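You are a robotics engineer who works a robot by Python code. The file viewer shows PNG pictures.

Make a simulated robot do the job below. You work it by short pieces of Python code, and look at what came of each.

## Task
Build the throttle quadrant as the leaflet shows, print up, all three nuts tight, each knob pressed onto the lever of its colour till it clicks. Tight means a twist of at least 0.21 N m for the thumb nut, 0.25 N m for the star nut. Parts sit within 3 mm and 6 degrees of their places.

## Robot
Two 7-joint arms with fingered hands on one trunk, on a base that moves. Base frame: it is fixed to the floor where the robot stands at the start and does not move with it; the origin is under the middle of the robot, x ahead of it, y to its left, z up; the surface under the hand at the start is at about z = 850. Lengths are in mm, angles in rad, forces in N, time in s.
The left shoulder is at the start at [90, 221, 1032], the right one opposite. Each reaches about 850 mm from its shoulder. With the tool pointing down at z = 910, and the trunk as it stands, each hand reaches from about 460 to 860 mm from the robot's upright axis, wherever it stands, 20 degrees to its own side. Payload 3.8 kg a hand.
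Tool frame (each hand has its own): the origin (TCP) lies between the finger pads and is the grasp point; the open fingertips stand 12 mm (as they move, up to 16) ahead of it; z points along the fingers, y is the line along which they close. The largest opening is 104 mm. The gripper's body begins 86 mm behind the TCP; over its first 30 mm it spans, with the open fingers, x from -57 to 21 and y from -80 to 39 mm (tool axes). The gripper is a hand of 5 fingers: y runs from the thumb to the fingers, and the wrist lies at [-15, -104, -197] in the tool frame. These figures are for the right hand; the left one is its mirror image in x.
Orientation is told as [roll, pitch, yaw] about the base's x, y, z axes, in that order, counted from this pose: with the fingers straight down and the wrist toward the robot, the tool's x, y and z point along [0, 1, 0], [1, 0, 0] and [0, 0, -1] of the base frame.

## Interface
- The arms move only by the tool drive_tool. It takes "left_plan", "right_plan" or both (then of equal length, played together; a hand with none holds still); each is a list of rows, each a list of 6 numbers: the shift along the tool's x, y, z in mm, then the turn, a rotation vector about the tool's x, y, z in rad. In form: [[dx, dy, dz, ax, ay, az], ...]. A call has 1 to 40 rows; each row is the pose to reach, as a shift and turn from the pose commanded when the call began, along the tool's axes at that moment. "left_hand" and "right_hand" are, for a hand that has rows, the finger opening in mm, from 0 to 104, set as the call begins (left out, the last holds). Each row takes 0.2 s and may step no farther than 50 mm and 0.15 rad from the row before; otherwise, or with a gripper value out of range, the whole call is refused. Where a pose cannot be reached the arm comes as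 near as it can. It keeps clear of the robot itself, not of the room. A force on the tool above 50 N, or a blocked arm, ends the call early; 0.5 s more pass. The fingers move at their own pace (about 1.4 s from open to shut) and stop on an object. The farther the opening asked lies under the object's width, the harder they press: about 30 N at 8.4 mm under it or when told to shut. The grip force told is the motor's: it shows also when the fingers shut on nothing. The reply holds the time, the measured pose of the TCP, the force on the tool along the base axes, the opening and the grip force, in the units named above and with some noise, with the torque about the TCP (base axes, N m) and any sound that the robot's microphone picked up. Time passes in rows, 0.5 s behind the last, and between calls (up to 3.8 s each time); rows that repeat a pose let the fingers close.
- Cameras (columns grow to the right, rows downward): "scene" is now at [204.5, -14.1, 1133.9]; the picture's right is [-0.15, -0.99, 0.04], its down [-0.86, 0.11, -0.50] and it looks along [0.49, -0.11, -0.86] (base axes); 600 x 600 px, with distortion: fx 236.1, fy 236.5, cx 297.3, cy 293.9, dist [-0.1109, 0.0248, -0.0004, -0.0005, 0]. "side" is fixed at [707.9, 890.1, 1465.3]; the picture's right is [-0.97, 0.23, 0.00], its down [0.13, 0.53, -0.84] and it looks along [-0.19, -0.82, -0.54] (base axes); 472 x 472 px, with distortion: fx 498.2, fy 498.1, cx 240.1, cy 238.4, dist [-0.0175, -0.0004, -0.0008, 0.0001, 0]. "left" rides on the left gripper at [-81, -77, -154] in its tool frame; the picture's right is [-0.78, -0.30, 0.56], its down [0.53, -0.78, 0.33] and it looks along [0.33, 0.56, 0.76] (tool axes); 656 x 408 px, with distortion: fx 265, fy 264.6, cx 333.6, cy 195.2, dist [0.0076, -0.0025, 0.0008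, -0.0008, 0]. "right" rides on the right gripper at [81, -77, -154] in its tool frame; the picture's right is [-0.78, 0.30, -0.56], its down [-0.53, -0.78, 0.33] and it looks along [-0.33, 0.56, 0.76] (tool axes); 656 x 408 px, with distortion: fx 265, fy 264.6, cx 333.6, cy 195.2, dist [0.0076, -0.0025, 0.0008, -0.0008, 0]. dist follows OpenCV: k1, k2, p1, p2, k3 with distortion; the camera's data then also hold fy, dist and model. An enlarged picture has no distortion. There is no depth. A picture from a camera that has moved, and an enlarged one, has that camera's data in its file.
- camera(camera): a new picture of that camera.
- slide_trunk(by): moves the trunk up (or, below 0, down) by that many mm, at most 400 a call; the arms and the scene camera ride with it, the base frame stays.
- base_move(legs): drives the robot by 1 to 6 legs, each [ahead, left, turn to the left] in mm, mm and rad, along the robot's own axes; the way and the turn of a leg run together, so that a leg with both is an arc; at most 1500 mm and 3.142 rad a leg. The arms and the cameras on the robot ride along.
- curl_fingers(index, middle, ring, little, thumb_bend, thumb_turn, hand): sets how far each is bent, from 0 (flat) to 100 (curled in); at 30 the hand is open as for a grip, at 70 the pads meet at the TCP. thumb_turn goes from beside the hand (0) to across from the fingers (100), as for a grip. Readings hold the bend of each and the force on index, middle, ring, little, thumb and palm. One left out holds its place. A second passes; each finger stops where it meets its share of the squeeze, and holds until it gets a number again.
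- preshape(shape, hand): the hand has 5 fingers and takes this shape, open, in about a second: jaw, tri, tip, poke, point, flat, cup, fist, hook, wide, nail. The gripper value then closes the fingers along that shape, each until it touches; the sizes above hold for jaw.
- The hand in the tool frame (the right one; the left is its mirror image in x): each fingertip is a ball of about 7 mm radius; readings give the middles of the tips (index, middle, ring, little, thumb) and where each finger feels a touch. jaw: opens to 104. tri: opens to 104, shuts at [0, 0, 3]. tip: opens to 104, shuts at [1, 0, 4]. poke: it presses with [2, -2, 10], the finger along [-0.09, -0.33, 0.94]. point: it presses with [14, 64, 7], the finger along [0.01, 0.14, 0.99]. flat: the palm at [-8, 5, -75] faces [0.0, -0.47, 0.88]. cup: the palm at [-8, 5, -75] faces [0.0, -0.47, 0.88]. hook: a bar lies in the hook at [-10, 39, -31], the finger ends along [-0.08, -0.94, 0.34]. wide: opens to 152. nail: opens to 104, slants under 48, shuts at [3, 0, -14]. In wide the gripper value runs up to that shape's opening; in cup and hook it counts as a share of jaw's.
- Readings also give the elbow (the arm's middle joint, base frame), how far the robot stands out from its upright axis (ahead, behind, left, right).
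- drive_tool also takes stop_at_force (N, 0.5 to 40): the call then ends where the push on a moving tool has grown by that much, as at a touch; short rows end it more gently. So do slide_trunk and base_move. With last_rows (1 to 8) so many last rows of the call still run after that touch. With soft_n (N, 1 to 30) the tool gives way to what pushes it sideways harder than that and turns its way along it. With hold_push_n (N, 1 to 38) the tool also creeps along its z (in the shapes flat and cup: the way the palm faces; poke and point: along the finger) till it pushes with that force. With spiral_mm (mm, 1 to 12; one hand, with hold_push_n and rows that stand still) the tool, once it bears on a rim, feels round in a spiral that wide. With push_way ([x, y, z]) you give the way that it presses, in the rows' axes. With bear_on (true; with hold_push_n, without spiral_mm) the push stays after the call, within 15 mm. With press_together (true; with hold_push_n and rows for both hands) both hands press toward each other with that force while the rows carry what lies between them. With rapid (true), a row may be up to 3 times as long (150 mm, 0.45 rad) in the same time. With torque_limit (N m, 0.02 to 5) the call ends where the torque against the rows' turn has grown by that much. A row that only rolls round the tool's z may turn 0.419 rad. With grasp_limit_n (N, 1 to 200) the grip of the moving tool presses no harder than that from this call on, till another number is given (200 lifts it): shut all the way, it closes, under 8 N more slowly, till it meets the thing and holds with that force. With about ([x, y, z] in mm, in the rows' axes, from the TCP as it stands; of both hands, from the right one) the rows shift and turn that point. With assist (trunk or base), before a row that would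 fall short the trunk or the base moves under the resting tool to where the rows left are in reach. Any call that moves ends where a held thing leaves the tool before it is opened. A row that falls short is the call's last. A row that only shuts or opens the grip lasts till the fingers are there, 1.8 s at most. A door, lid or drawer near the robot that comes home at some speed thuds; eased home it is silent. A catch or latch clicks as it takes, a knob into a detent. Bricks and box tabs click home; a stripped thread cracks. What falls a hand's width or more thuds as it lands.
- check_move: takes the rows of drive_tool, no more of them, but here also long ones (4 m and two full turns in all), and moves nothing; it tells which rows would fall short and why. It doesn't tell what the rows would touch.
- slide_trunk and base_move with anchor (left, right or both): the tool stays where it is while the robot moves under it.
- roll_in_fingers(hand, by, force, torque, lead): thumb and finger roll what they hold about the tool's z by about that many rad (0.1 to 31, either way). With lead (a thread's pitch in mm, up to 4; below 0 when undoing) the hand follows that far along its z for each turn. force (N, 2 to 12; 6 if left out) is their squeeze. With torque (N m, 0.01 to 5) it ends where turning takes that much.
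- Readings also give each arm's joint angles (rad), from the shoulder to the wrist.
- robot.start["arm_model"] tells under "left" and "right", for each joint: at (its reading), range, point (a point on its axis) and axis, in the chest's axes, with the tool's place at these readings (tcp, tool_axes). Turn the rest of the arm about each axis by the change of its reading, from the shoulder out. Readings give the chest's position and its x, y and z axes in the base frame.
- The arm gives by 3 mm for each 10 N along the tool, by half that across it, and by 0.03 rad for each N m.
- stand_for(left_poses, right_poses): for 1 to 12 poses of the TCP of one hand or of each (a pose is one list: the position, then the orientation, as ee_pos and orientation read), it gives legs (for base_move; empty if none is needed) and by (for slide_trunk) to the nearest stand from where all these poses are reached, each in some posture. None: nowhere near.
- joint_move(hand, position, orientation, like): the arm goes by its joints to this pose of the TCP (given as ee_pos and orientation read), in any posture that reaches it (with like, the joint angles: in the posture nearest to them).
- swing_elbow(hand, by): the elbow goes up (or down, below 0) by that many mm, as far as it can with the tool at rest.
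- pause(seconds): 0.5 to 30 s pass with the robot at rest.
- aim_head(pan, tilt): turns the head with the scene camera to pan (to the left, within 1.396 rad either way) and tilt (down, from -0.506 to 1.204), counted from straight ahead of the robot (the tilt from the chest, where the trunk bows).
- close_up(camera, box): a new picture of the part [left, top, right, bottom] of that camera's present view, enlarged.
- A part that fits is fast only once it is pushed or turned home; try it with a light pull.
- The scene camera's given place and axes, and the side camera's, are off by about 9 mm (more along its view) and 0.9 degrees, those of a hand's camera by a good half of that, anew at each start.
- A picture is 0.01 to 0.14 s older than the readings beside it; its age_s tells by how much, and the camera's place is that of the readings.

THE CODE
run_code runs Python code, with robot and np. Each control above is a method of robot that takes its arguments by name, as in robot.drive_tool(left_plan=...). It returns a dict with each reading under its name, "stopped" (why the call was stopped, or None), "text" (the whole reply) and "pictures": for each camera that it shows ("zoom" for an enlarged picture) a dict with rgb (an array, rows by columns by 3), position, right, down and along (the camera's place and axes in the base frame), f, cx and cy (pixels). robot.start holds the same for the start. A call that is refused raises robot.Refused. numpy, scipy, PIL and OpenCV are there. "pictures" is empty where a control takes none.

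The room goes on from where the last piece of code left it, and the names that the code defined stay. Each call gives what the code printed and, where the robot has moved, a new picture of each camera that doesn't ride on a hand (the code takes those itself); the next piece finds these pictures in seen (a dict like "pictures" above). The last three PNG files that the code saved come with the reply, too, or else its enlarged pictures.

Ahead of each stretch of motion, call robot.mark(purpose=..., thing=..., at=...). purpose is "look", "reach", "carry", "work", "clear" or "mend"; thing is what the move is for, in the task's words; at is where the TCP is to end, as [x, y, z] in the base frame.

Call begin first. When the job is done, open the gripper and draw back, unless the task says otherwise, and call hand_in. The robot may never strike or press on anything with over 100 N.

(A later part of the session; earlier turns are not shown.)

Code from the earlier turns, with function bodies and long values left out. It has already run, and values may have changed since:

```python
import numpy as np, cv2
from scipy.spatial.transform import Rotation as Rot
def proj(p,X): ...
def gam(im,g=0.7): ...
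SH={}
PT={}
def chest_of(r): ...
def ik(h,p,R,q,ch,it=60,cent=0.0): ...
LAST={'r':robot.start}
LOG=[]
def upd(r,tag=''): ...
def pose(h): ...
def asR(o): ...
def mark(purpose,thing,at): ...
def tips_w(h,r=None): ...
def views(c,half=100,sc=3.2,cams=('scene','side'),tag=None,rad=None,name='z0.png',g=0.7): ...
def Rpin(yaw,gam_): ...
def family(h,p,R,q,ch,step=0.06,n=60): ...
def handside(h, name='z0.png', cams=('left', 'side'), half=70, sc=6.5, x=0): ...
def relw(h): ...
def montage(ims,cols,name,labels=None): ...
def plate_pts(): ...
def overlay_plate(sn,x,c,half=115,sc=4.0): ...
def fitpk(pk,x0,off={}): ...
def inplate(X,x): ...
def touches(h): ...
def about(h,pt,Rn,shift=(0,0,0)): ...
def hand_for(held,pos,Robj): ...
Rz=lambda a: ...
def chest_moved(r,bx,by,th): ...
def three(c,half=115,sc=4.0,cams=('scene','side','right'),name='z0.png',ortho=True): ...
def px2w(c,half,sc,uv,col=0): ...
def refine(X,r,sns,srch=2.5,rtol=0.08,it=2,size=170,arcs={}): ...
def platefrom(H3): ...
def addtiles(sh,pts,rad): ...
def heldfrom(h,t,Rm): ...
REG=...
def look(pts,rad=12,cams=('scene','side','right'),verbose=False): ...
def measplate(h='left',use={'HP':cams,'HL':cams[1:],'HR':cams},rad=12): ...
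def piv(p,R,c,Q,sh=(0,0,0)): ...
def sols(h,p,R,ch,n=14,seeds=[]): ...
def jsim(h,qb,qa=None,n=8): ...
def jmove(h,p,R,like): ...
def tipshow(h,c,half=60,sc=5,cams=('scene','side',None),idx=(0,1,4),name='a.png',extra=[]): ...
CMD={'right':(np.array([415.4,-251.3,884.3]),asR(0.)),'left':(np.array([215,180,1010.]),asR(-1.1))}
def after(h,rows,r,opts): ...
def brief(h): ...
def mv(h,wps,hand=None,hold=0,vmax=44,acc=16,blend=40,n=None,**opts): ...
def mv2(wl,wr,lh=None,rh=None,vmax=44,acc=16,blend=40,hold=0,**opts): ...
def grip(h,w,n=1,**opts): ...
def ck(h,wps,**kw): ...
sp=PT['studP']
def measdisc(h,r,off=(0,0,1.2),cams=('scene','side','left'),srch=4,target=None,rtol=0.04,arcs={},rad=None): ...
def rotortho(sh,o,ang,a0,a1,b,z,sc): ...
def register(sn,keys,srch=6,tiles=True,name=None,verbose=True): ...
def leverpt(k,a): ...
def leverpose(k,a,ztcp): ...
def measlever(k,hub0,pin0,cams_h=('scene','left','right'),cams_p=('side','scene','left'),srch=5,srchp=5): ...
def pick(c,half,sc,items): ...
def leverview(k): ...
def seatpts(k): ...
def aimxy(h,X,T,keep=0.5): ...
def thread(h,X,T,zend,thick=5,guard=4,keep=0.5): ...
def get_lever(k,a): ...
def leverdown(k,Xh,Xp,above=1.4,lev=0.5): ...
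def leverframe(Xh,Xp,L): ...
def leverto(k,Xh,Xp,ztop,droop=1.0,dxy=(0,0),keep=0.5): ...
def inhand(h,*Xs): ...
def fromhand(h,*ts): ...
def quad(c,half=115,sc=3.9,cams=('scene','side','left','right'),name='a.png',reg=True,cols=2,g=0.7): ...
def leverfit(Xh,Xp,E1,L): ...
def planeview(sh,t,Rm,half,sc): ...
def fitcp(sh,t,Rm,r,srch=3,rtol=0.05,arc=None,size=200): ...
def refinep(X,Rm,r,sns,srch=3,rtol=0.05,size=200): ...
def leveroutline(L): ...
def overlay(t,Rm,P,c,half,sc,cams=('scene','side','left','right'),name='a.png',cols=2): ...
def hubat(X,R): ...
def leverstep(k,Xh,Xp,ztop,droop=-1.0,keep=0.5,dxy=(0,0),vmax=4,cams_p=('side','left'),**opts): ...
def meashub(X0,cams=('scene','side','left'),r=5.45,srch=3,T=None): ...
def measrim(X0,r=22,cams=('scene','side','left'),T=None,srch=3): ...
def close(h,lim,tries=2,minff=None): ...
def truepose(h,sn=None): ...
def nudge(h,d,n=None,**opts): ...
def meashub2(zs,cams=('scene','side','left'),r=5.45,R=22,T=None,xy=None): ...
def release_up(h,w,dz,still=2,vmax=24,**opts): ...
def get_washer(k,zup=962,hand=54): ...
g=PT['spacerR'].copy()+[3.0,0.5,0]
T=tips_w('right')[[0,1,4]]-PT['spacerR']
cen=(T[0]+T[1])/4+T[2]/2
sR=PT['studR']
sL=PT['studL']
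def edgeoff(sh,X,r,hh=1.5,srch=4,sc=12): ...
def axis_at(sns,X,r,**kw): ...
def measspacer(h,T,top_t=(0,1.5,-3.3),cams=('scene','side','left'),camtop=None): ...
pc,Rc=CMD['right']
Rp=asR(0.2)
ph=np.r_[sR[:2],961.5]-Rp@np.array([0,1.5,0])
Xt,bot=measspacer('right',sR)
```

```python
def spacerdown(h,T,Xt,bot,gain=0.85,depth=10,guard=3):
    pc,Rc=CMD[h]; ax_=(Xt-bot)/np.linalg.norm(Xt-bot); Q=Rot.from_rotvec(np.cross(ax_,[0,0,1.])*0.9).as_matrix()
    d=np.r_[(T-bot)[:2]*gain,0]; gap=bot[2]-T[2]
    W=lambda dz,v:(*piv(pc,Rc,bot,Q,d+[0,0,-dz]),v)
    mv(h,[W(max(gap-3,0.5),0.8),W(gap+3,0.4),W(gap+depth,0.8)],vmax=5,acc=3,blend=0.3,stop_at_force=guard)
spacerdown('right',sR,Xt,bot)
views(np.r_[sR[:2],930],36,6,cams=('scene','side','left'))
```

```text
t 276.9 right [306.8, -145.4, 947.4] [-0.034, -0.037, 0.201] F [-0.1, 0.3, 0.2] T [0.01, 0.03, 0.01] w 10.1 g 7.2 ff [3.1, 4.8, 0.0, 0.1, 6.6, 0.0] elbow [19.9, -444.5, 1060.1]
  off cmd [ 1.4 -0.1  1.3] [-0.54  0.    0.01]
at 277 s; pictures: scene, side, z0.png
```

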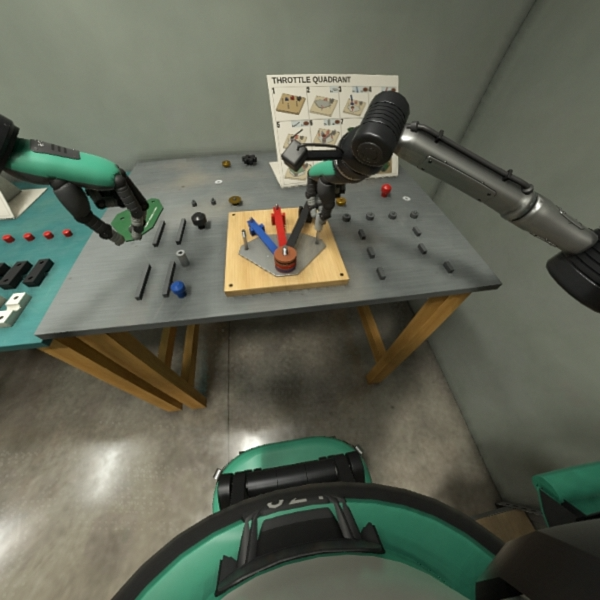

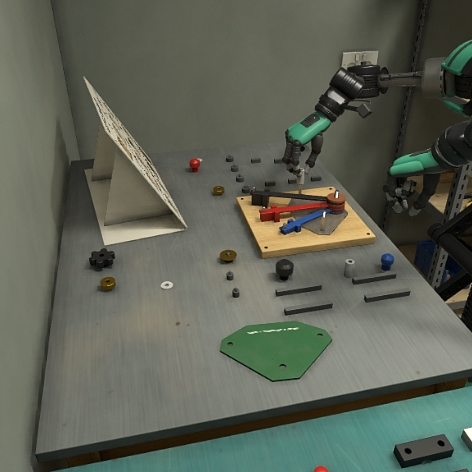

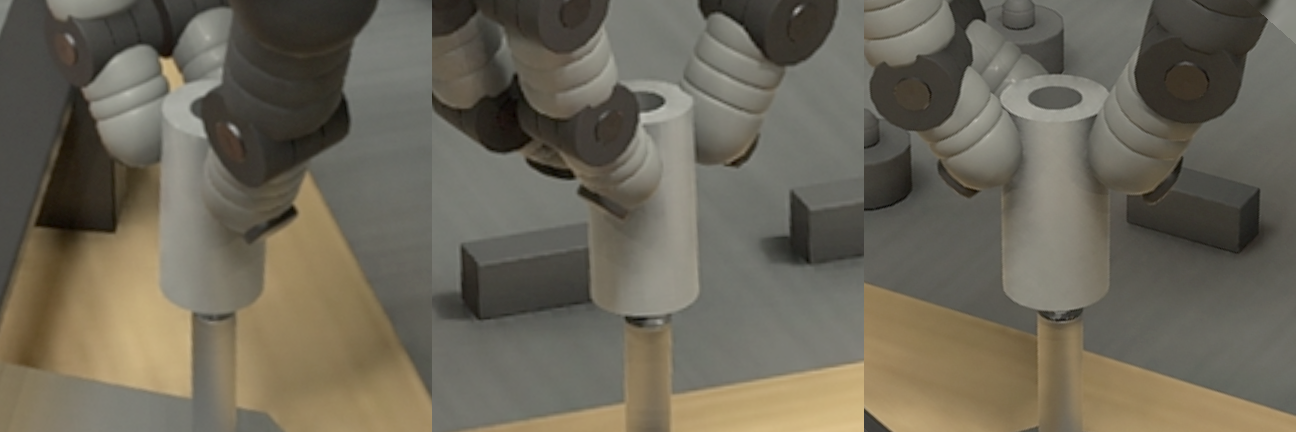

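```python
nudge('right',[-0.4,0.2,-39.5],vmax=5,stop_at_force=4)
views(np.r_[sR[:2],900],45,5,cams=('scene','side','left'))
look([[302,155,886.]],30,('scene','side'))
X,e,ims,_=refine(np.array([302,154.5,886.]),4.5,['tscene','tside'],srch=5); print(X,e); PT['spacerL']=X
c=np.array([300,160,870.]); montage([gam(SH['tscene'].facing(c,40,6)[0]),gam(SH['tside'].facing(c,40,6)[0])]+ims,4,'a.png')
```

```text
t 279.2 right [306.0, -146.2, 907.1] [-0.035, -0.036, 0.2] F [-1.6, 0.4, 0.3] T [0.02, 0.01, 0.02] w 8.8 g 7.4 ff [2.9, 4.3, 0.0, 0.0, 6.9, 0.1] elbow [14.0, -443.8, 1046.5]
  off cmd [ 1.  -1.1  0.5] [-0.61  0.05 -0.05]
[303.   153.73 886.15] [0.09 0.09]
montage scaled 0.9895833333333334
at 279 s; pictures: scene, side, z0.png, a.png
```

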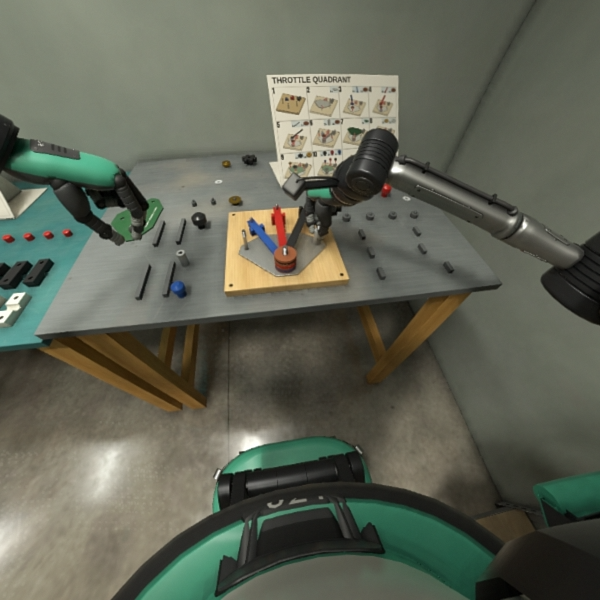

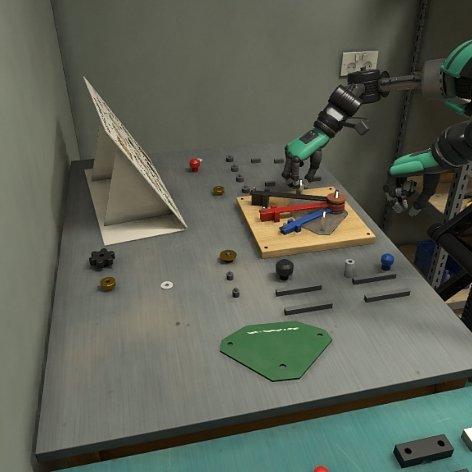

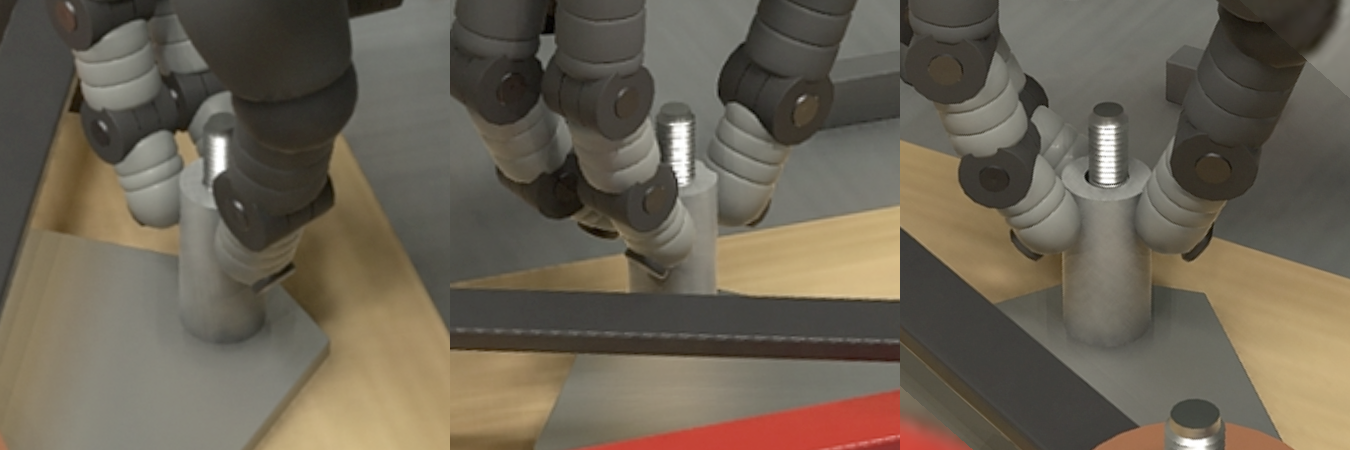

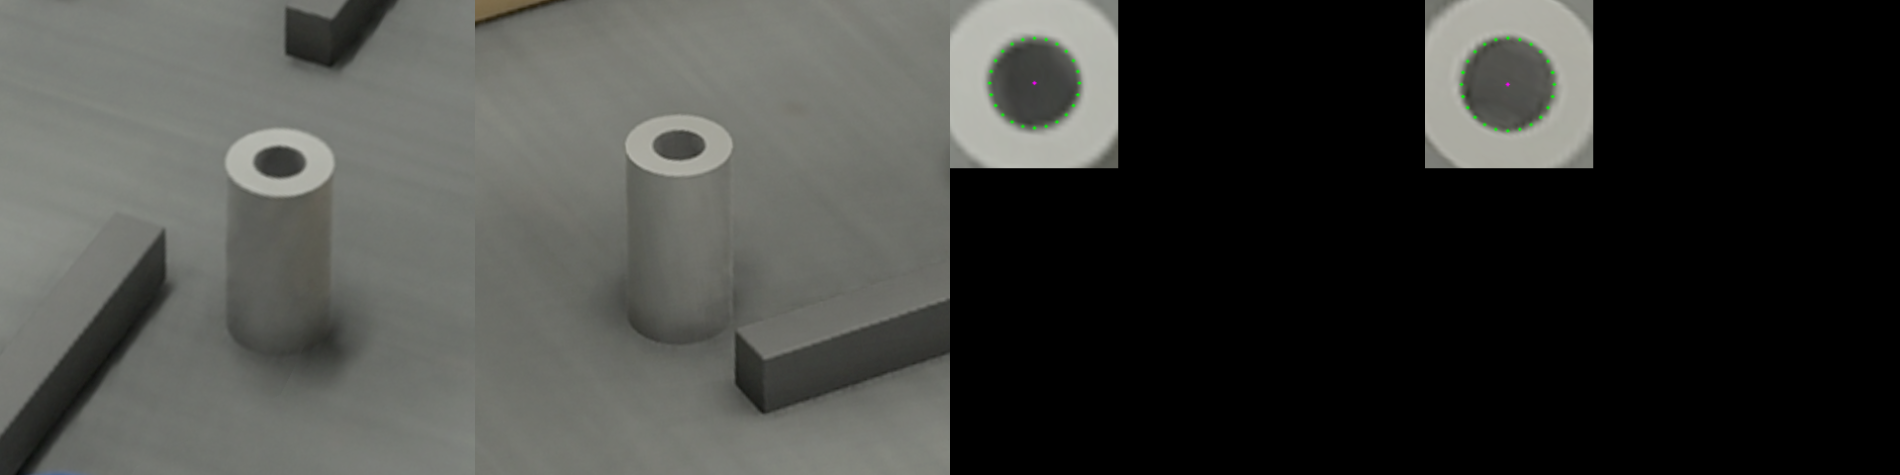

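```python
camref={h:SH['t'+h].base if 't'+h in SH else None for h in('left','right')}
def camat(h,p,R):
    sg=1 if h=='right' else -1; M=np.array([[-0.78,0.30*sg,-0.56*sg],[-0.53*sg,-0.78,0.33],[-0.33*sg,0.56,0.76]])
    b=robot.start['pictures'][h] if h in robot.start['pictures'] else SH[h+'0'].base
    A=M@R.T; return dict(position=p+R@np.array([81*sg,-77,-154.]),right=A[0],down=A[1],along=A[2],f=265,cx=333.6,cy=195.2)
for P_,y in [((210,-300,1060),0.35),((210,-290,1050),0.7),((230,-280,1040),0.9),((200,-280,1060),1.1)]:
    cm=camat('right',np.array(P_,float),asR(y)); print(P_,y,proj(cm,[sp,sL,sR,PT['NL'],PT['FL'],PT['FR'],PT['NR']]).round().tolist())
    q,e,P,mg=ik('right',np.array(P_,float),asR(y),LAST['r']['right_joint angles'],chest_of(LAST['r']),it=100,cent=0.005); print('   ',round(e,1),round(mg,2),P[3])
CMD['left']=(np.array([215,180,1010.]),asR(-1.1))
gl=PT['spacerL']+[0,0,-3.6]
_=ck('left',[(gl+[-8,0,50],-0.35),(gl,-0.3),(gl+[0,0,90],-0.3),(np.r_[sL[:2],975],-0.5),(np.r_[sL[:2],907],-0.5)])
```

```text
(210, -300, 1060) 0.35 [[143.0, 82.0], [149.0, 14.0], [238.0, 122.0], [37.0, 40.0], [217.0, 16.0], [304.0, 125.0], [180.0, 199.0]]
    0.0 0.39 [-118.2  -533.23 1117.46]
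(210, -290, 1050) 0.7 [[225.0, 83.0], [248.0, 37.0], [291.0, 136.0], [160.0, 39.0], [301.0, 55.0], [348.0, 159.0], [218.0, 189.0]]
    0.0 0.48 [-112.96 -531.77 1112.95]
(230, -280, 1040) 0.9 [[250.0, 90.0], [282.0, 53.0], [306.0, 151.0], [199.0, 45.0], [332.0, 79.0], [363.0, 185.0], [223.0, 192.0]]
    0.0 0.61 [ -84.39 -521.76 1104.7 ]
(200, -280, 1060) 1.1 [[296.0, 115.0], [327.0, 88.0], [334.0, 173.0], [260.0, 73.0], [366.0, 115.0], [381.0, 213.0], [257.0, 197.0]]
    0.0 0.56 [ -90.71 -524.38 1109.89]
15 rows: every row is in reach
at 279 s; pictures: scene, side
```

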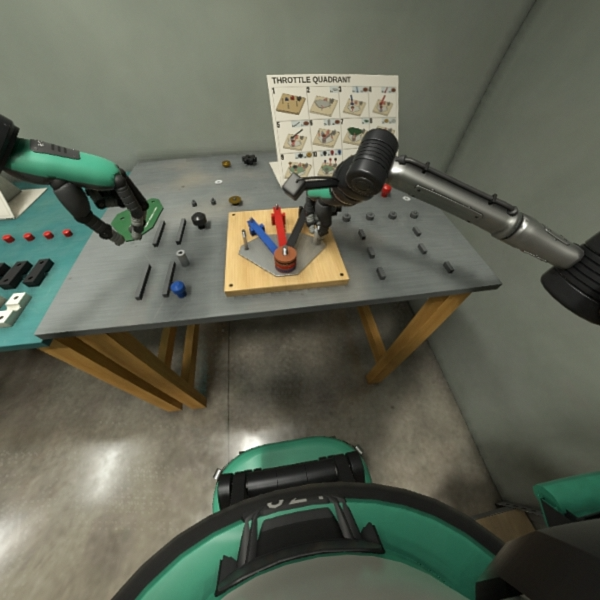

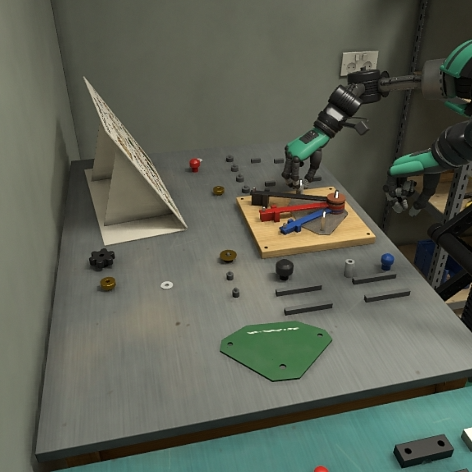

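```python
p,R=CMD['right']
mark('clear','spacer',[220,-300,1050])
release_up('right',24,40)
mark('reach','spacer',gl)
upd(robot.preshape(shape='tri',hand='left'))
p,R=CMD['right']
mv2([(gl+[-15,5,70],-0.45),(gl+[0,0,22],-0.4,0.6)],[(p+[-10,-25,50],0.25),([220,-300,1050],0.5)],lh=32,blend=25)
print(LAST['r']['left_fingertips'])
tipshow('left',gl+[0,0,10],half=45,sc=6)
```

```text
t 281.6 right [306.5, -144.1, 947.0] [-0.034, -0.039, 0.202] F [0.0, 0.7, -0.3] T [0.02, 0.01, 0.01] w 23.0 g 0.0 ff [0.0, 0.1, 0.0, 0.0, 0.0, 0.1] elbow [21.6, -439.6, 1061.7]
  off cmd [1.5 1.  0.4] [-0.52 -0.11  0.07]
t 285.7 left [302.7, 153.9, 904.6] [-0.003, -0.007, -0.402] F [-0.5, 0.4, 0.1] T [-0.01, 0.02, 0.02] w 33.0 g 0.0 ff [0.0, 0.0, 0.0, 0.0, 0.0, 0.0] elbow [-31.6, 422.5, 1037.1]
  off cmd [-0.3  0.2  0.1] [-0.31 -0.3  -0.12]
t 285.7 right [220.9, -299.8, 1050.0] [-0.003, 0.001, 0.504] F [-0.6, -0.4, 0.5] T [-0.02, 0.01, -0.03] w 23.0 g 0.0 ff [0.0, 0.0, 0.0, 0.1, 0.0, 0.0] elbow [-109.6, -530.0, 1111.1]
  off cmd [0.9 0.2 0. ] [-0.18 -0.03  0.23]
[[-9.5, 22.7, 4.6], [9.2, 22.4, 3.6], [24.9, -7.8, -54.6], [35.4, -8.7, -62.0], [0.0, -23.0, 3.3]]
at 286 s; pictures: scene, side, a.png
```

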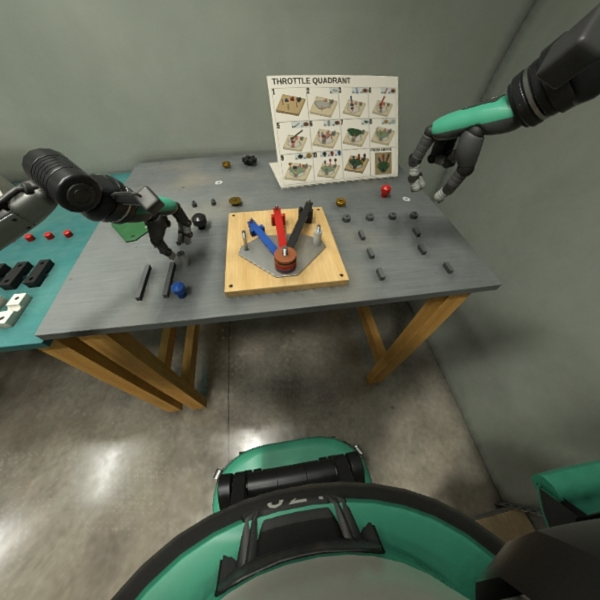

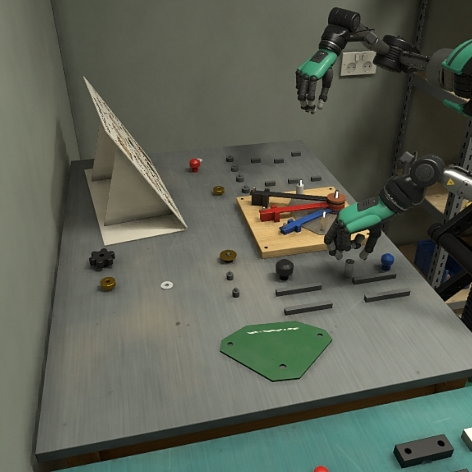

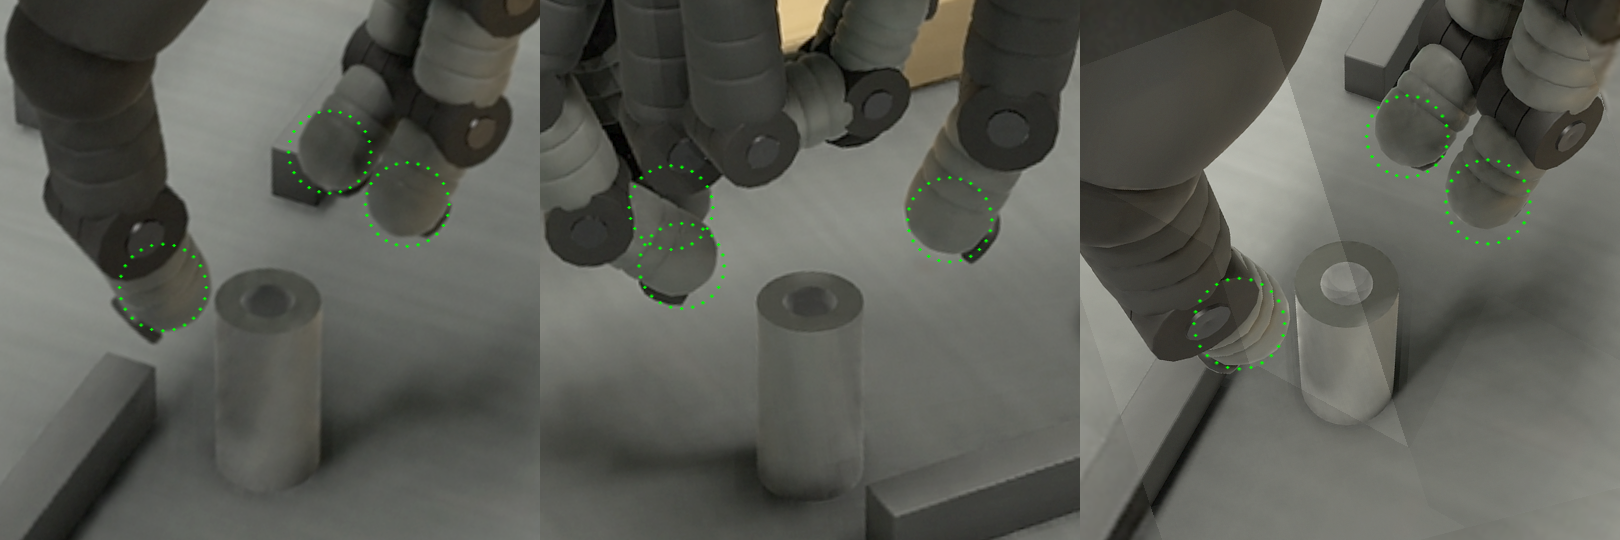

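```python
Rl=asR(-0.4); gl2=PT['spacerL']+[0,0,-4.2]-Rl@np.array([0,1.0,0])
mv('left',[(gl2,Rl)],vmax=10,acc=5)
T=(tips_w('left')[[0,1,4]]-PT['spacerL'])@Rl; cen=(T[0]+T[1])/4+T[2]/2; print(cen)
if abs(cen[1]+1)<2.5 and abs(cen[0])<2: close('left',7.5)
tipshow('left',gl2,half=40,sc=7)
```

```text
t 287.0 left [303.3, 153.2, 883.8] [-0.003, -0.007, -0.402] F [-0.7, 0.1, 0.6] T [-0.03, -0.04, -0.01] w 33.0 g 0.1 ff [0.0, 0.0, 0.0, 0.1, 0.1, 0.0] elbow [-37.5, 421.7, 1030.6]
  off cmd [ 1.2 -0.9  1.9] [-0.31 -0.3  -0.12]
[-0.46  0.28  6.05]
t 288.5 left [303.5, 153.1, 883.4] [-0.003, -0.007, -0.402] F [0.07, 0.17, -0.23] T [0.01, 0.01, -0.03] w 11.2 g 7.2 ff [2.6, 2.5, 0.0, 0.0, 4.7, 0.1] elbow [-37.4, 421.9, 1028.4]
  off cmd [ 1.4 -1.   1.5] [-0.31 -0.3  -0.12]
   tips [[-9.8, 9.9, 3.6], [9.0, 11.7, 4.4], [24.4, -6.7, -57.1], [36.4, -8.0, -63.0], [-0.6, -13.7, 2.9]] touch [[-4.6, 6.3, 4.5], [4.8, 8.2, 4.6], None, None, [-1.2, -8.2, 3.0]]
at 289 s; pictures: scene, side, a.png
```

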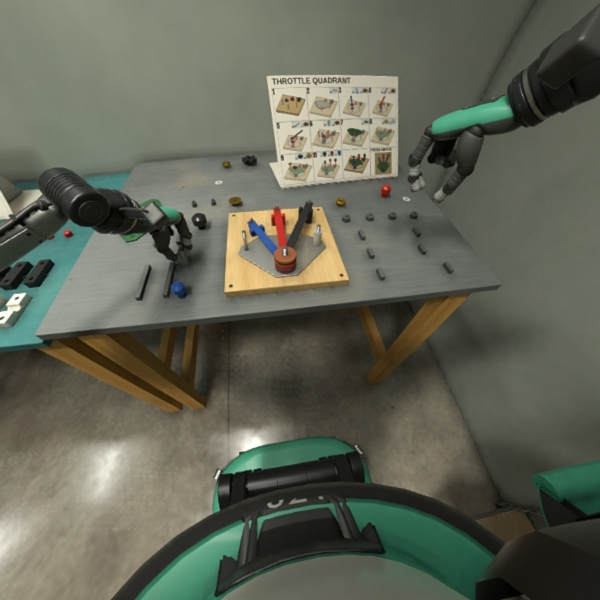

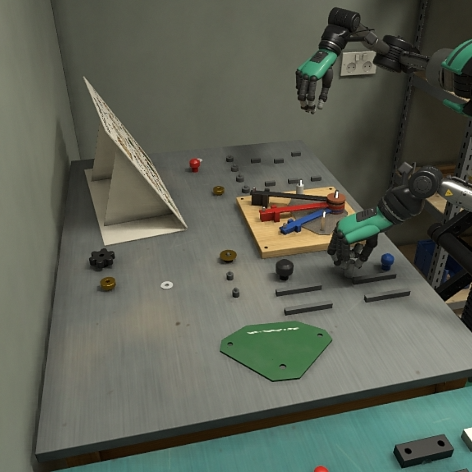

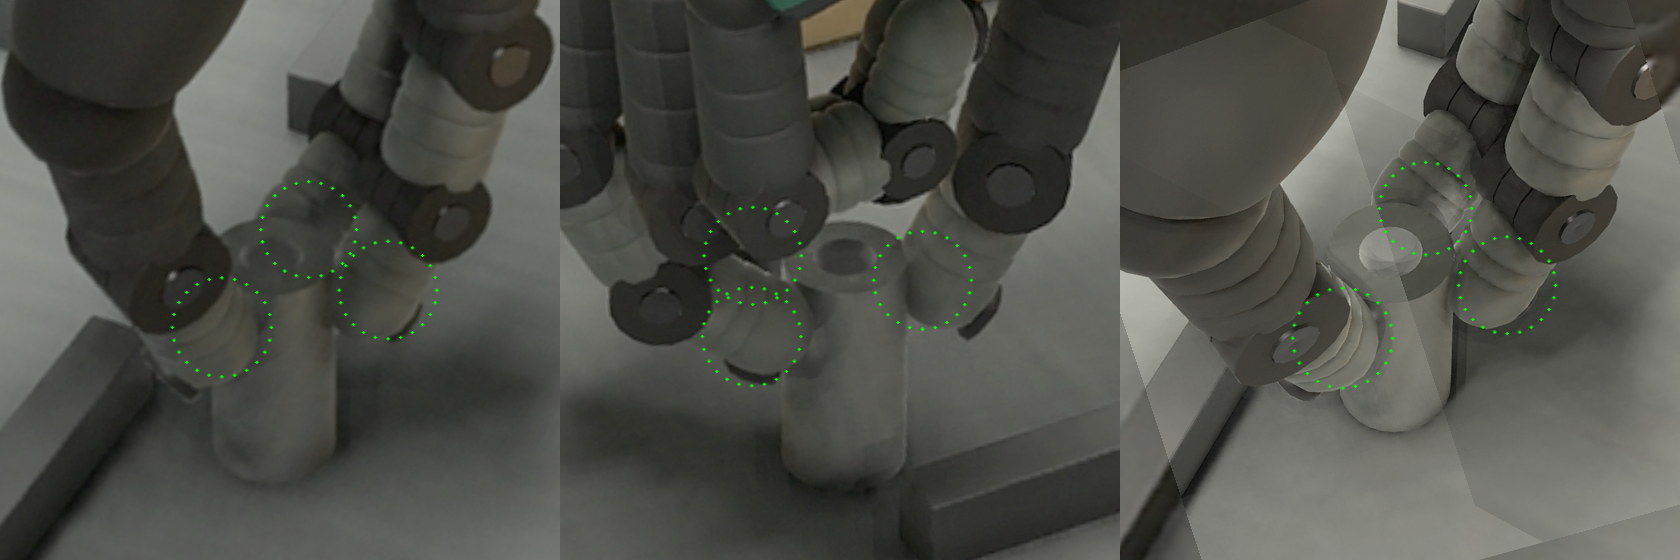

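```python
pc,Rc=CMD['left']; Rp=asR(-0.45); ph=np.r_[sL[:2],961.5]-Rp@np.array([0,0.8,0])
mark('carry','spacer',np.r_[ph[:2],907])
mv('left',[(pc+[0,0,45],Rc,0.7),([304,100,978],-0.43),(ph+[0,6,18],Rp),(ph,Rp,0.4)],blend=25)
REG['scene']=['FR','NL','NR','studR','studP','nutR','washR']; REG['left']=['FL','FR','NL','NR','studR','studP']; REG['right']=['FL','FR','NL','NR','studR','studP']
Xt,bot=measspacer('left',sL,top_t=(0,0.8,-3),cams=('scene','side','right'),camtop=('right','left'))
```

```text
t 290.5 left [305.6, 12.0, 964.6] [0.001, -0.003, -0.45] F [0.4, 0.8, 0.0] T [0.04, 0.04, -0.02] w 10.9 g 7.6 ff [3.4, 3.1, 0.0, 0.0, 6.1, 0.0] elbow [52.1, 333.5, 1053.5]
  off cmd [-0.4 -1.2  3.1] [-0.02 -0.18  0.  ]
top [-1.04 -1.14 45.05] [1.08 1.08] mid [-0.97 -0.66 26.05] [ 0.73 -3.27 -3.69] low [-1.34  0.56 14.05] [-0.01  0.04  0.05] 
bottom [-1.38  0.78 10.05] tilt deg [-0.6  3.1]
at 291 s; pictures: scene, side, a.png
```

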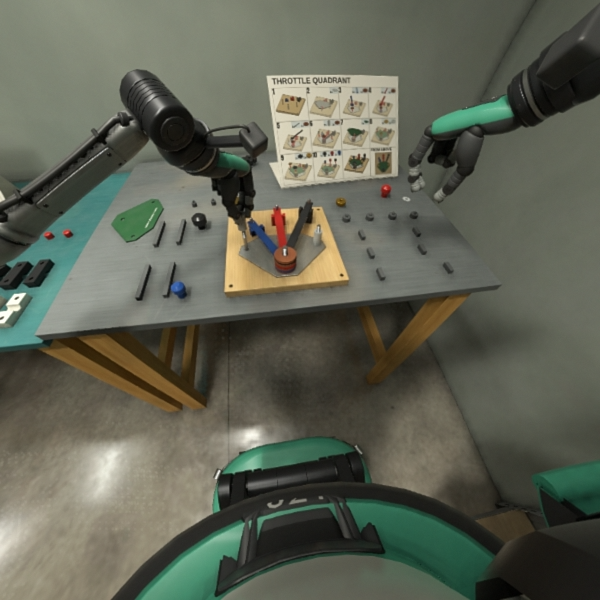

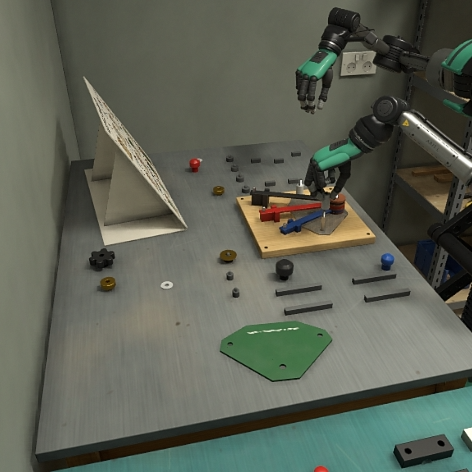

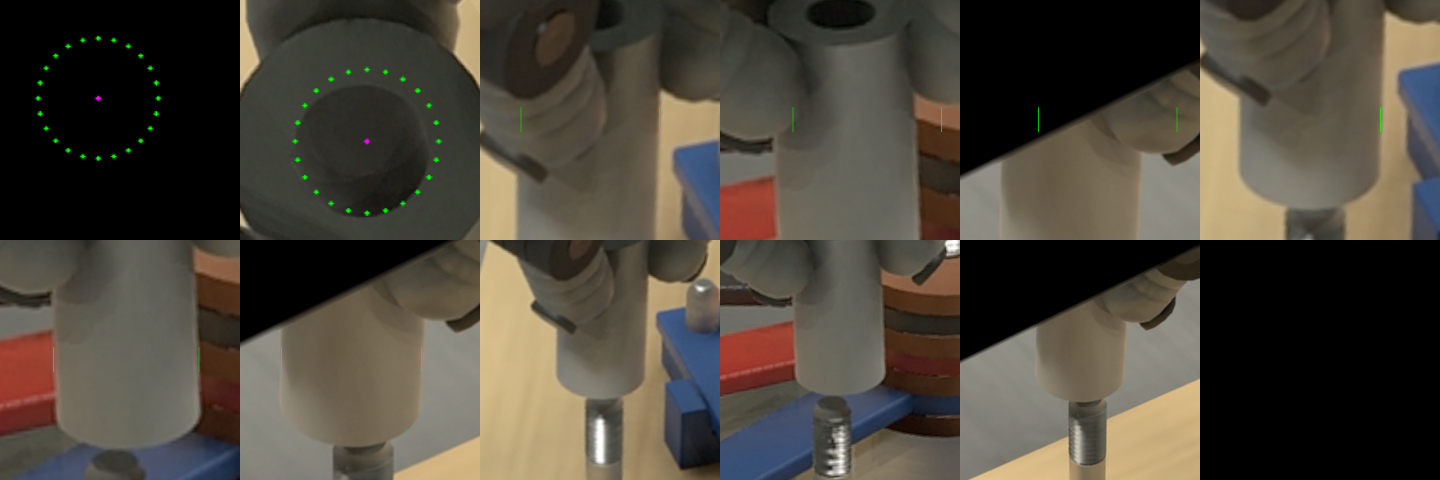

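```python
Xt,bot=measspacer('left',sL,top_t=(0,0.8,-2),cams=('scene','side','right'),camtop=('side','left'))
```

```text
top [-0.6   0.09 41.8 ] [0.03 0.03] mid [ 0.8  -0.03 22.8 ] [ 0.43 -1.93 -2.17] low [-1.41  0.54 10.8 ] [-0.    0.01  0.01] 
bottom [-1.52  0.6   6.8 ] tilt deg [-1.5  0.8]
at 291 s; pictures: a.png
```

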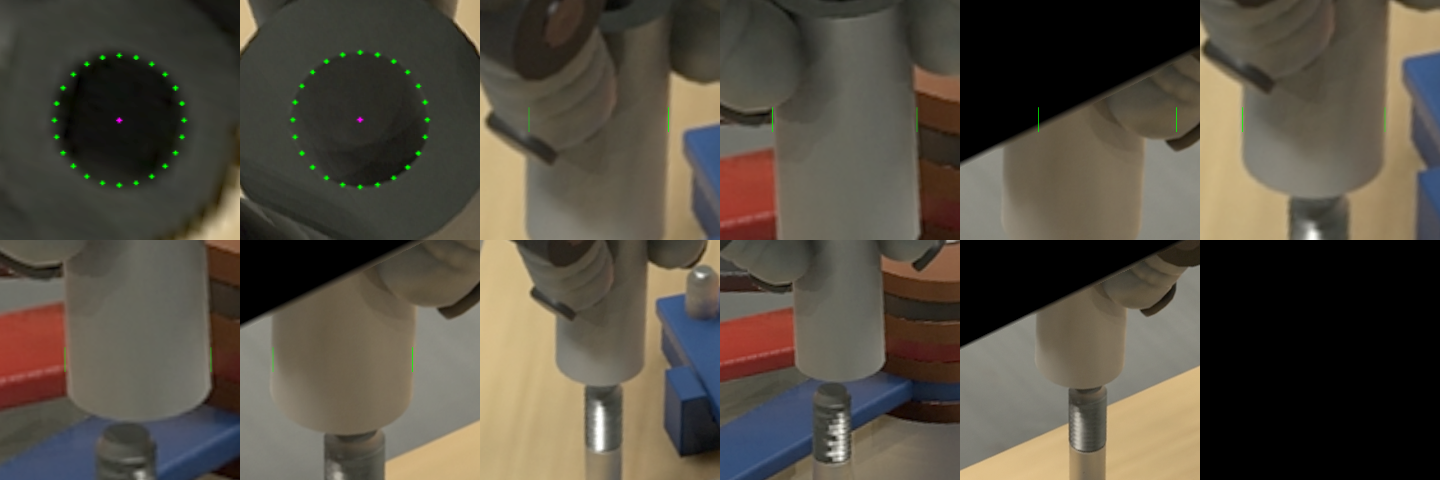

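```python
spacerdown('left',sL,Xt,bot,depth=48.5,guard=3.5)
views(np.r_[sL[:2],900],45,5,cams=('scene','side','right'))
```

```text
t 294.4 left [305.7, 11.0, 906.8] [0.001, -0.031, -0.45] F [0.4, -0.1, 0.0] T [0.0, 0.03, 0.02] w 9.2 g 7.2 ff [4.1, 3.7, 0.0, 0.1, 6.3, 0.0] elbow [37.2, 343.1, 1022.2]
  off cmd [-1.  -2.   0.6] [ 0.03 -0.28  0.  ]
at 294 s; pictures: scene, side, z0.png
```

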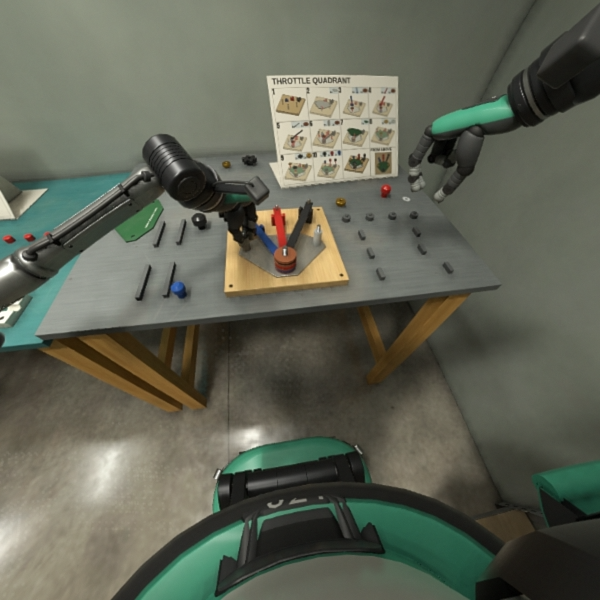

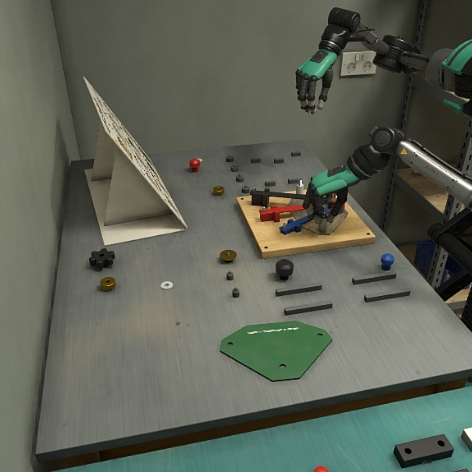

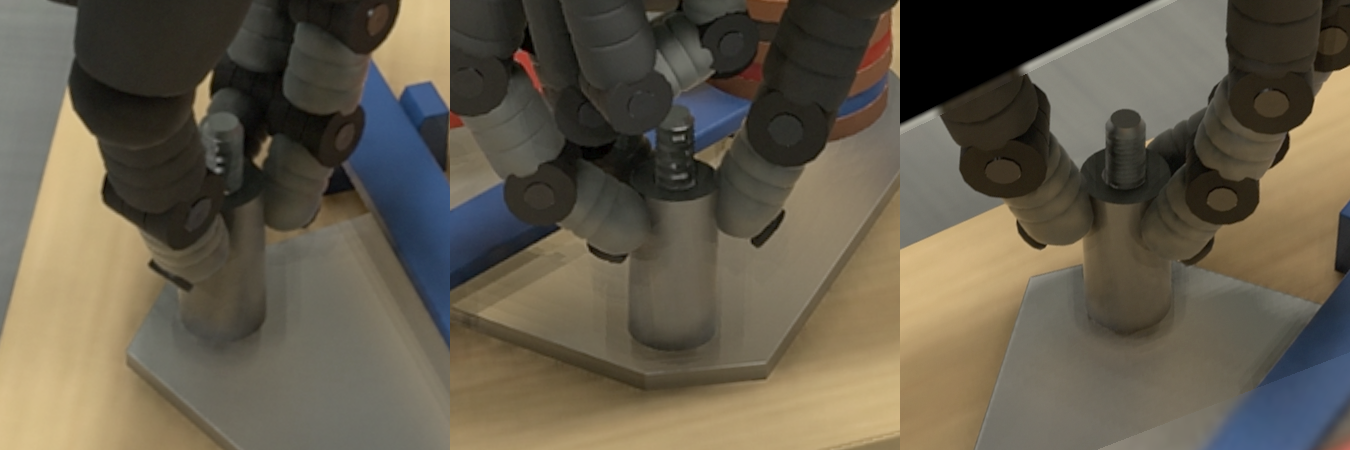

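```python
p,R=CMD['left']
mark('clear','spacer',p+[0,0,60])
release_up('left',24,55)
for tag,r in LOG:
    if r['t']>105: break
    print(r['t'],tag,r['left_ee_pos'],r['left_orientation'],r['left_shape'],r['left_gripper_width'],r['left_finger forces'],r.get('left_mean force',r['left_ft_force']),(r.get('stopped') or '')[:30])
```

```text
t 297.6 left [307.0, 11.8, 962.6] [0.001, -0.031, -0.45] F [-0.1, 1.3, -0.5] T [0.01, 0.01, -0.05] w 23.1 g 0.1 ff [0.1, 0.0, 0.0, 0.1, 0.1, 0.0] elbow [50.2, 338.0, 1045.1]
  off cmd [ 0.3 -1.2  1.4] [ 0.03 -0.28  0.  ]
0.9  [464.4, -0.8, 1124.7] [0.001, 0.001, 0.0] wide 150.0 [0.1, 0.1, 0.0, 0.0, 0.0, 0.1] [-0.2, 1.1, -0.8] 
4.9 go left [749.6, 292.3, 887.0] [0.001, 0.001, 0.0] wide 151.6 [0.0, 0.0, 0.0, 0.0, 0.0, 0.1] [-0.3, 0.5, 0.6] 
5.9 go left [754.9, 290.4, 861.7] [0.001, 0.002, 0.0] wide 140.5 [0.0, 0.0, 0.1, 0.0, 0.0, 0.0] [0.0, 0.3, -0.8] 
7.9 go left [755.3, 291.2, 849.0] [-0.001, -0.007, 0.0] wide 141.0 [0.0, 0.4, 0.1, 0.0, 0.1, 0.0] [-0.3, 0.0, 0.2] stopped in row 7 (left hand): 
9.8 rel left [757.8, 289.9, 858.6] [-0.003, -0.015, -0.001] wide 116.3 [4.2, 2.1, 0.1, 0.0, 3.9, 0.0] [2.13, 0.06, 7.07] 
12.6 rel left [753.4, 293.0, 851.4] [-0.004, -0.02, -0.003] wide 133.3 [0.0, 0.1, 0.0, 0.0, 0.3, 0.0] [-0.3, -0.2, -0.3] 
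14.1 rel left [752.9, 292.8, 848.9] [-0.004, -0.02, -0.003] wide 134.7 [0.0, 1.8, 0.1, 0.1, 4.0, 0.0] [-0.02, 0.31, 4.58] 
15.6 rel left [752.7, 291.0, 853.0] [-0.001, -0.027, -0.002] wide 124.7 [2.4, 1.8, 1.2, 0.0, 9.3, 0.0] [0.16, 0.16, 8.25] 
17.0 rel left [751.9, 290.2, 854.0] [-0.002, -0.019, -0.004] wide 123.8 [3.4, 1.9, 1.6, 0.0, 8.8, 0.0] [-2.84, 0.28, 8.88] 
19.5 rel left [753.2, 292.3, 861.2] [-0.002, -0.009, -0.004] wide 118.1 [0.3, 1.2, 0.0, 0.0, 0.9, 0.0] [-1.02, -0.3, 3.44] 
21.7 rel left [751.4, 305.8, 861.6] [0.0, -0.024, -0.01] wide 110.8 [0.0, 1.5, 0.0, 0.0, 0.0, 0.0] [0.4, -1.3, 1.3] stopped in row 8 (left hand): 
23.5 go left [771.3, 228.0, 879.8] [0.001, -0.015, -0.007] wide 103.1 [0.0, 0.1, 0.1, 0.0, 0.0, 0.0] [0.1, -0.5, 0.2] 
24.4  [771.5, 228.2, 879.9] [0.001, -0.015, -0.007] tip 95.6 [0.0, 0.0, 0.1, 0.1, 0.0, 0.0] [-1.0, 0.2, 1.0] 
33.7 go left [776.2, 225.7, 867.2] [0.003, -0.009, -0.018] tip 87.5 [0.0, 0.2, 0.0, 0.0, 0.0, 0.0] [0.6, 0.2, -0.4] 
35.4 rel left [777.4, 226.4, 862.2] [0.003, -0.009, -0.016] tip 78.0 [0.0, 0.0, 0.0, 0.0, 0.0, 0.1] [-0.02, -0.32, 0.31] 
39.7 rel left [763.9, 354.3, 860.8] [-0.004, -0.008, -0.009] tip 77.9 [1.1, 0.1, 0.1, 0.0, 3.5, 0.0] [-0.2, -2.0, 4.4] 
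40.8 rel left [763.8, 361.6, 860.6] [-0.006, -0.008, 0.017] tip 78.5 [1.7, 0.0, 0.1, 0.1, 1.5, 0.0] [-0.5, -2.0, 3.0] 
42.7 go left [751.7, 442.1, 884.2] [0.002, -0.016, 0.04] tip 90.4 [0.1, 0.1, 0.0, 0.0, 0.1, 0.0] [0.0, 0.0, -0.4] 
43.8  [751.7, 442.2, 884.1] [0.002, -0.016, 0.04] wide 151.4 [0.1, 0.1, 0.0, 0.0, 0.0, 0.0] [-0.1, -1.2, -0.2] 
45.2 go left [750.7, 443.3, 857.7] [0.002, -0.016, 0.04] wide 141.6 [0.1, 0.0, 0.2, 0.1, 0.0, 0.0] [-0.6, -0.3, -0.7] 
46.6 go left [750.1, 442.9, 848.6] [-0.005, -0.004, 0.04] wide 137.8 [0.1, 0.1, 0.0, 0.1, 0.1, 0.0] [0.2, 0.2, 0.5] 
48.3 rel left [748.6, 444.0, 854.0] [-0.007, -0.026, 0.047] wide 118.9 [10.0, 0.0, 0.0, 0.1, 6.9, 0.0] [-1.31, 1.11, 3.23] 
53.1 rel left [749.7, 443.0, 862.8] [-0.004, -0.007, 0.045] wide 136.1 [0.1, 0.1, 0.0, 0.0, 0.0, 0.1] [0.4, -0.2, -0.2] 
55.7  [746.2, 447.8, 863.3] [-0.002, -0.004, 0.049] wide 136.1 [0.1, 0.1, 0.0, 0.0, 0.0, 0.0] [-0.2, 0.4, -0.5] 
57.2 go left [789.7, 442.8, 852.9] [-0.003, -0.011, 0.04] wide 138.8 [0.0, 0.0, 0.0, 0.1, 0.0, 0.0] [-0.1, 0.5, -0.3] 
58.4 go left [787.0, 444.4, 865.4] [0.004, 0.03, 0.032] wide 125.0 [0.0, 0.1, 0.0, 0.0, 0.0, 0.0] [-0.2, -1.0, -0.5] 
59.6  [787.0, 444.5, 865.3] [0.004, 0.03, 0.032] fingers 129.5 [0.0, 0.0, 0.1, 0.0, 0.0, 0.0] [-0.07, -0.06, 0.11] 
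60.7 go left [787.3, 443.0, 856.9] [0.001, 0.018, 0.023] wide 139.4 [0.0, 0.0, 0.1, 0.1, 0.0, 0.0] [0.13, 0.24, 0.46] 
62.3 go left [790.4, 445.2, 843.6] [-0.002, 0.027, 0.02] wide 139.4 [0.0, 0.1, 0.0, 0.1, 0.1, 0.0] [-0.7, 0.5, 0.1] 
63.0 rel left [786.6, 443.4, 843.6] [-0.002, 0.023, 0.023] wide 139.5 [0.1, 0.0, 0.0, 0.0, 0.0, 0.1] [0.5, 0.8, -0.5] 
64.3 rel left [784.8, 444.6, 848.2] [-0.003, 0.03, 0.021] wide 124.3 [12.0, 6.9, 2.1, 0.0, 20.8, 0.1] [0.19, 0.11, 1.62] 
66.1 go left [779.2, 436.6, 864.3] [0.001, 0.026, 0.023] wide 120.5 [0.0, 0.1, 0.0, 0.0, 0.1, 0.0] [0.1, 0.0, -0.3] stopped in row 7 (left hand): 
67.3 go left [772.9, 443.9, 854.2] [-0.005, 0.018, 0.031] wide 138.7 [0.1, 0.1, 0.0, 0.0, 0.1, 0.1] [-0.3, 0.5, 0.0] 
68.8 go left [775.4, 443.4, 841.7] [0.007, 0.021, 0.029] wide 138.8 [0.1, 0.1, 0.0, 0.0, 0.1, 0.0] [-0.4, 0.6, -0.6] 
70.8 rel left [772.9, 442.9, 845.6] [0.005, 0.025, 0.028] wide 124.7 [8.5, 4.7, 2.9, 0.1, 16.5, 0.0] [-0.53, 0.5, 0.34] 
72.4 rel left [772.9, 441.6, 850.3] [0.005, 0.025, 0.028] wide 124.0 [7.6, 4.7, 2.5, 0.1, 14.4, 0.0] [-0.43, 0.11, -0.77] 
74.1 rel left [773.2, 442.9, 853.2] [0.002, 0.022, 0.03] wide 118.7 [1.4, 0.2, 0.1, 0.0, 1.8, 0.0] [0.97, 0.36, 3.0] 
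76.0 rel left [772.7, 442.4, 864.9] [0.001, 0.02, 0.032] wide 125.2 [0.0, 0.0, 0.1, 0.0, 0.1, 0.1] [0.0, 0.5, 0.7] 
78.0  [771.8, 441.3, 977.3] [0.0, 0.014, 0.029] wide 125.2 [0.0, 0.0, 0.0, 0.0, 0.1, 0.0] [0.3, 0.2, 0.0] 
81.1 go left [674.6, 469.4, 900.0] [0.001, -0.89, -0.368] wide 45.5 [0.0, 0.0, 0.1, 0.1, 0.1, 0.0] [0.2, 0.0, 1.2] 
82.3  [674.8, 469.5, 900.1] [0.001, -0.886, -0.369] fingers 20.4 [0.1, 0.1, 0.0, 0.0, 0.0, 0.1] [0.02, 0.02, -0.13] 
83.8 go left [687.6, 462.2, 867.3] [0.002, -0.897, -0.367] fingers 11.2 [0.0, 0.0, 0.0, 0.0, 0.0, 0.1] [-1.0, -0.5, 0.5] 
86.7 go left [735.5, 445.4, 864.1] [0.002, -0.886, -0.369] fingers 11.6 [0.0, 0.0, 0.0, 0.0, 0.2, 0.0] [0.1, 0.0, 0.2] 
87.9 go left [741.3, 442.6, 865.0] [0.0, -0.888, -0.367] fingers 15.8 [0.0, 0.0, 0.0, 0.1, 0.0, 0.1] [-0.1, 0.4, 0.7] 
89.0  [740.9, 442.7, 865.4] [-0.003, -0.894, -0.364] fingers 4.1 [15.4, 6.2, 0.1, 0.0, 19.6, 0.0] [-0.35, 0.24, 0.45] 
89.8  [740.8, 442.5, 865.3] [-0.001, -0.893, -0.366] fingers 3.7 [14.7, 7.0, 0.0, 0.0, 19.7, 0.1] [-0.82, 0.13, 0.81] 
91.0  [741.2, 442.6, 864.7] [0.002, -0.886, -0.369] fingers 14.9 [0.1, 0.1, 0.1, 0.0, 0.0, 0.0] [-0.06, 0.04, 0.11] 
92.3  [742.0, 444.0, 867.4] [0.004, -0.886, -0.369] fingers 14.6 [0.1, 0.0, 0.0, 0.0, 0.1, 0.1] [-0.5, 0.5, -0.2] 
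94.7 go left [759.9, 441.0, 861.5] [-0.002, -0.987, -0.364] fingers 14.8 [0.0, 1.3, 0.1, 0.0, 0.4, 0.0] [0.2, -1.0, 1.0] 
95.7  [759.6, 441.1, 861.6] [0.002, -0.994, -0.369] fingers 12.2 [0.1, 8.1, 0.0, 0.0, 7.5, 0.0] [-0.75, -0.05, 0.45] 
98.1 go left [761.4, 439.7, 881.8] [-0.002, -0.989, -0.365] fingers 11.1 [0.1, 4.6, 0.0, 0.0, 5.0, 0.0] [-0.25, -0.2, -0.51] 
99.9 go left [760.8, 442.1, 887.2] [-0.001, -1.102, -0.366] fingers 7.7 [0.1, 0.1, 0.0, 0.0, 1.0, 0.0] [-0.6, -0.8, -1.3] stopped in row 7 (left hand): 
101.5  [760.5, 442.6, 887.0] [0.002, -1.1, -0.367] fingers 2.7 [2.2, 8.7, 0.0, 0.0, 12.2, 0.0] [0.04, 0.15, -0.16] 
103.8 go left [755.7, 443.3, 902.8] [0.001, -1.201, -0.363] fingers 3.1 [2.7, 7.4, 0.0, 0.1, 11.9, 0.1] [0.43, -0.21, -1.76] 
104.7  [755.7, 443.4, 902.7] [0.001, -1.201, -0.365] fingers 3.5 [2.8, 8.3, 0.1, 0.1, 13.0, 0.0] [-0.16, 0.22, -1.69]
at 298 s; pictures: scene, side
```

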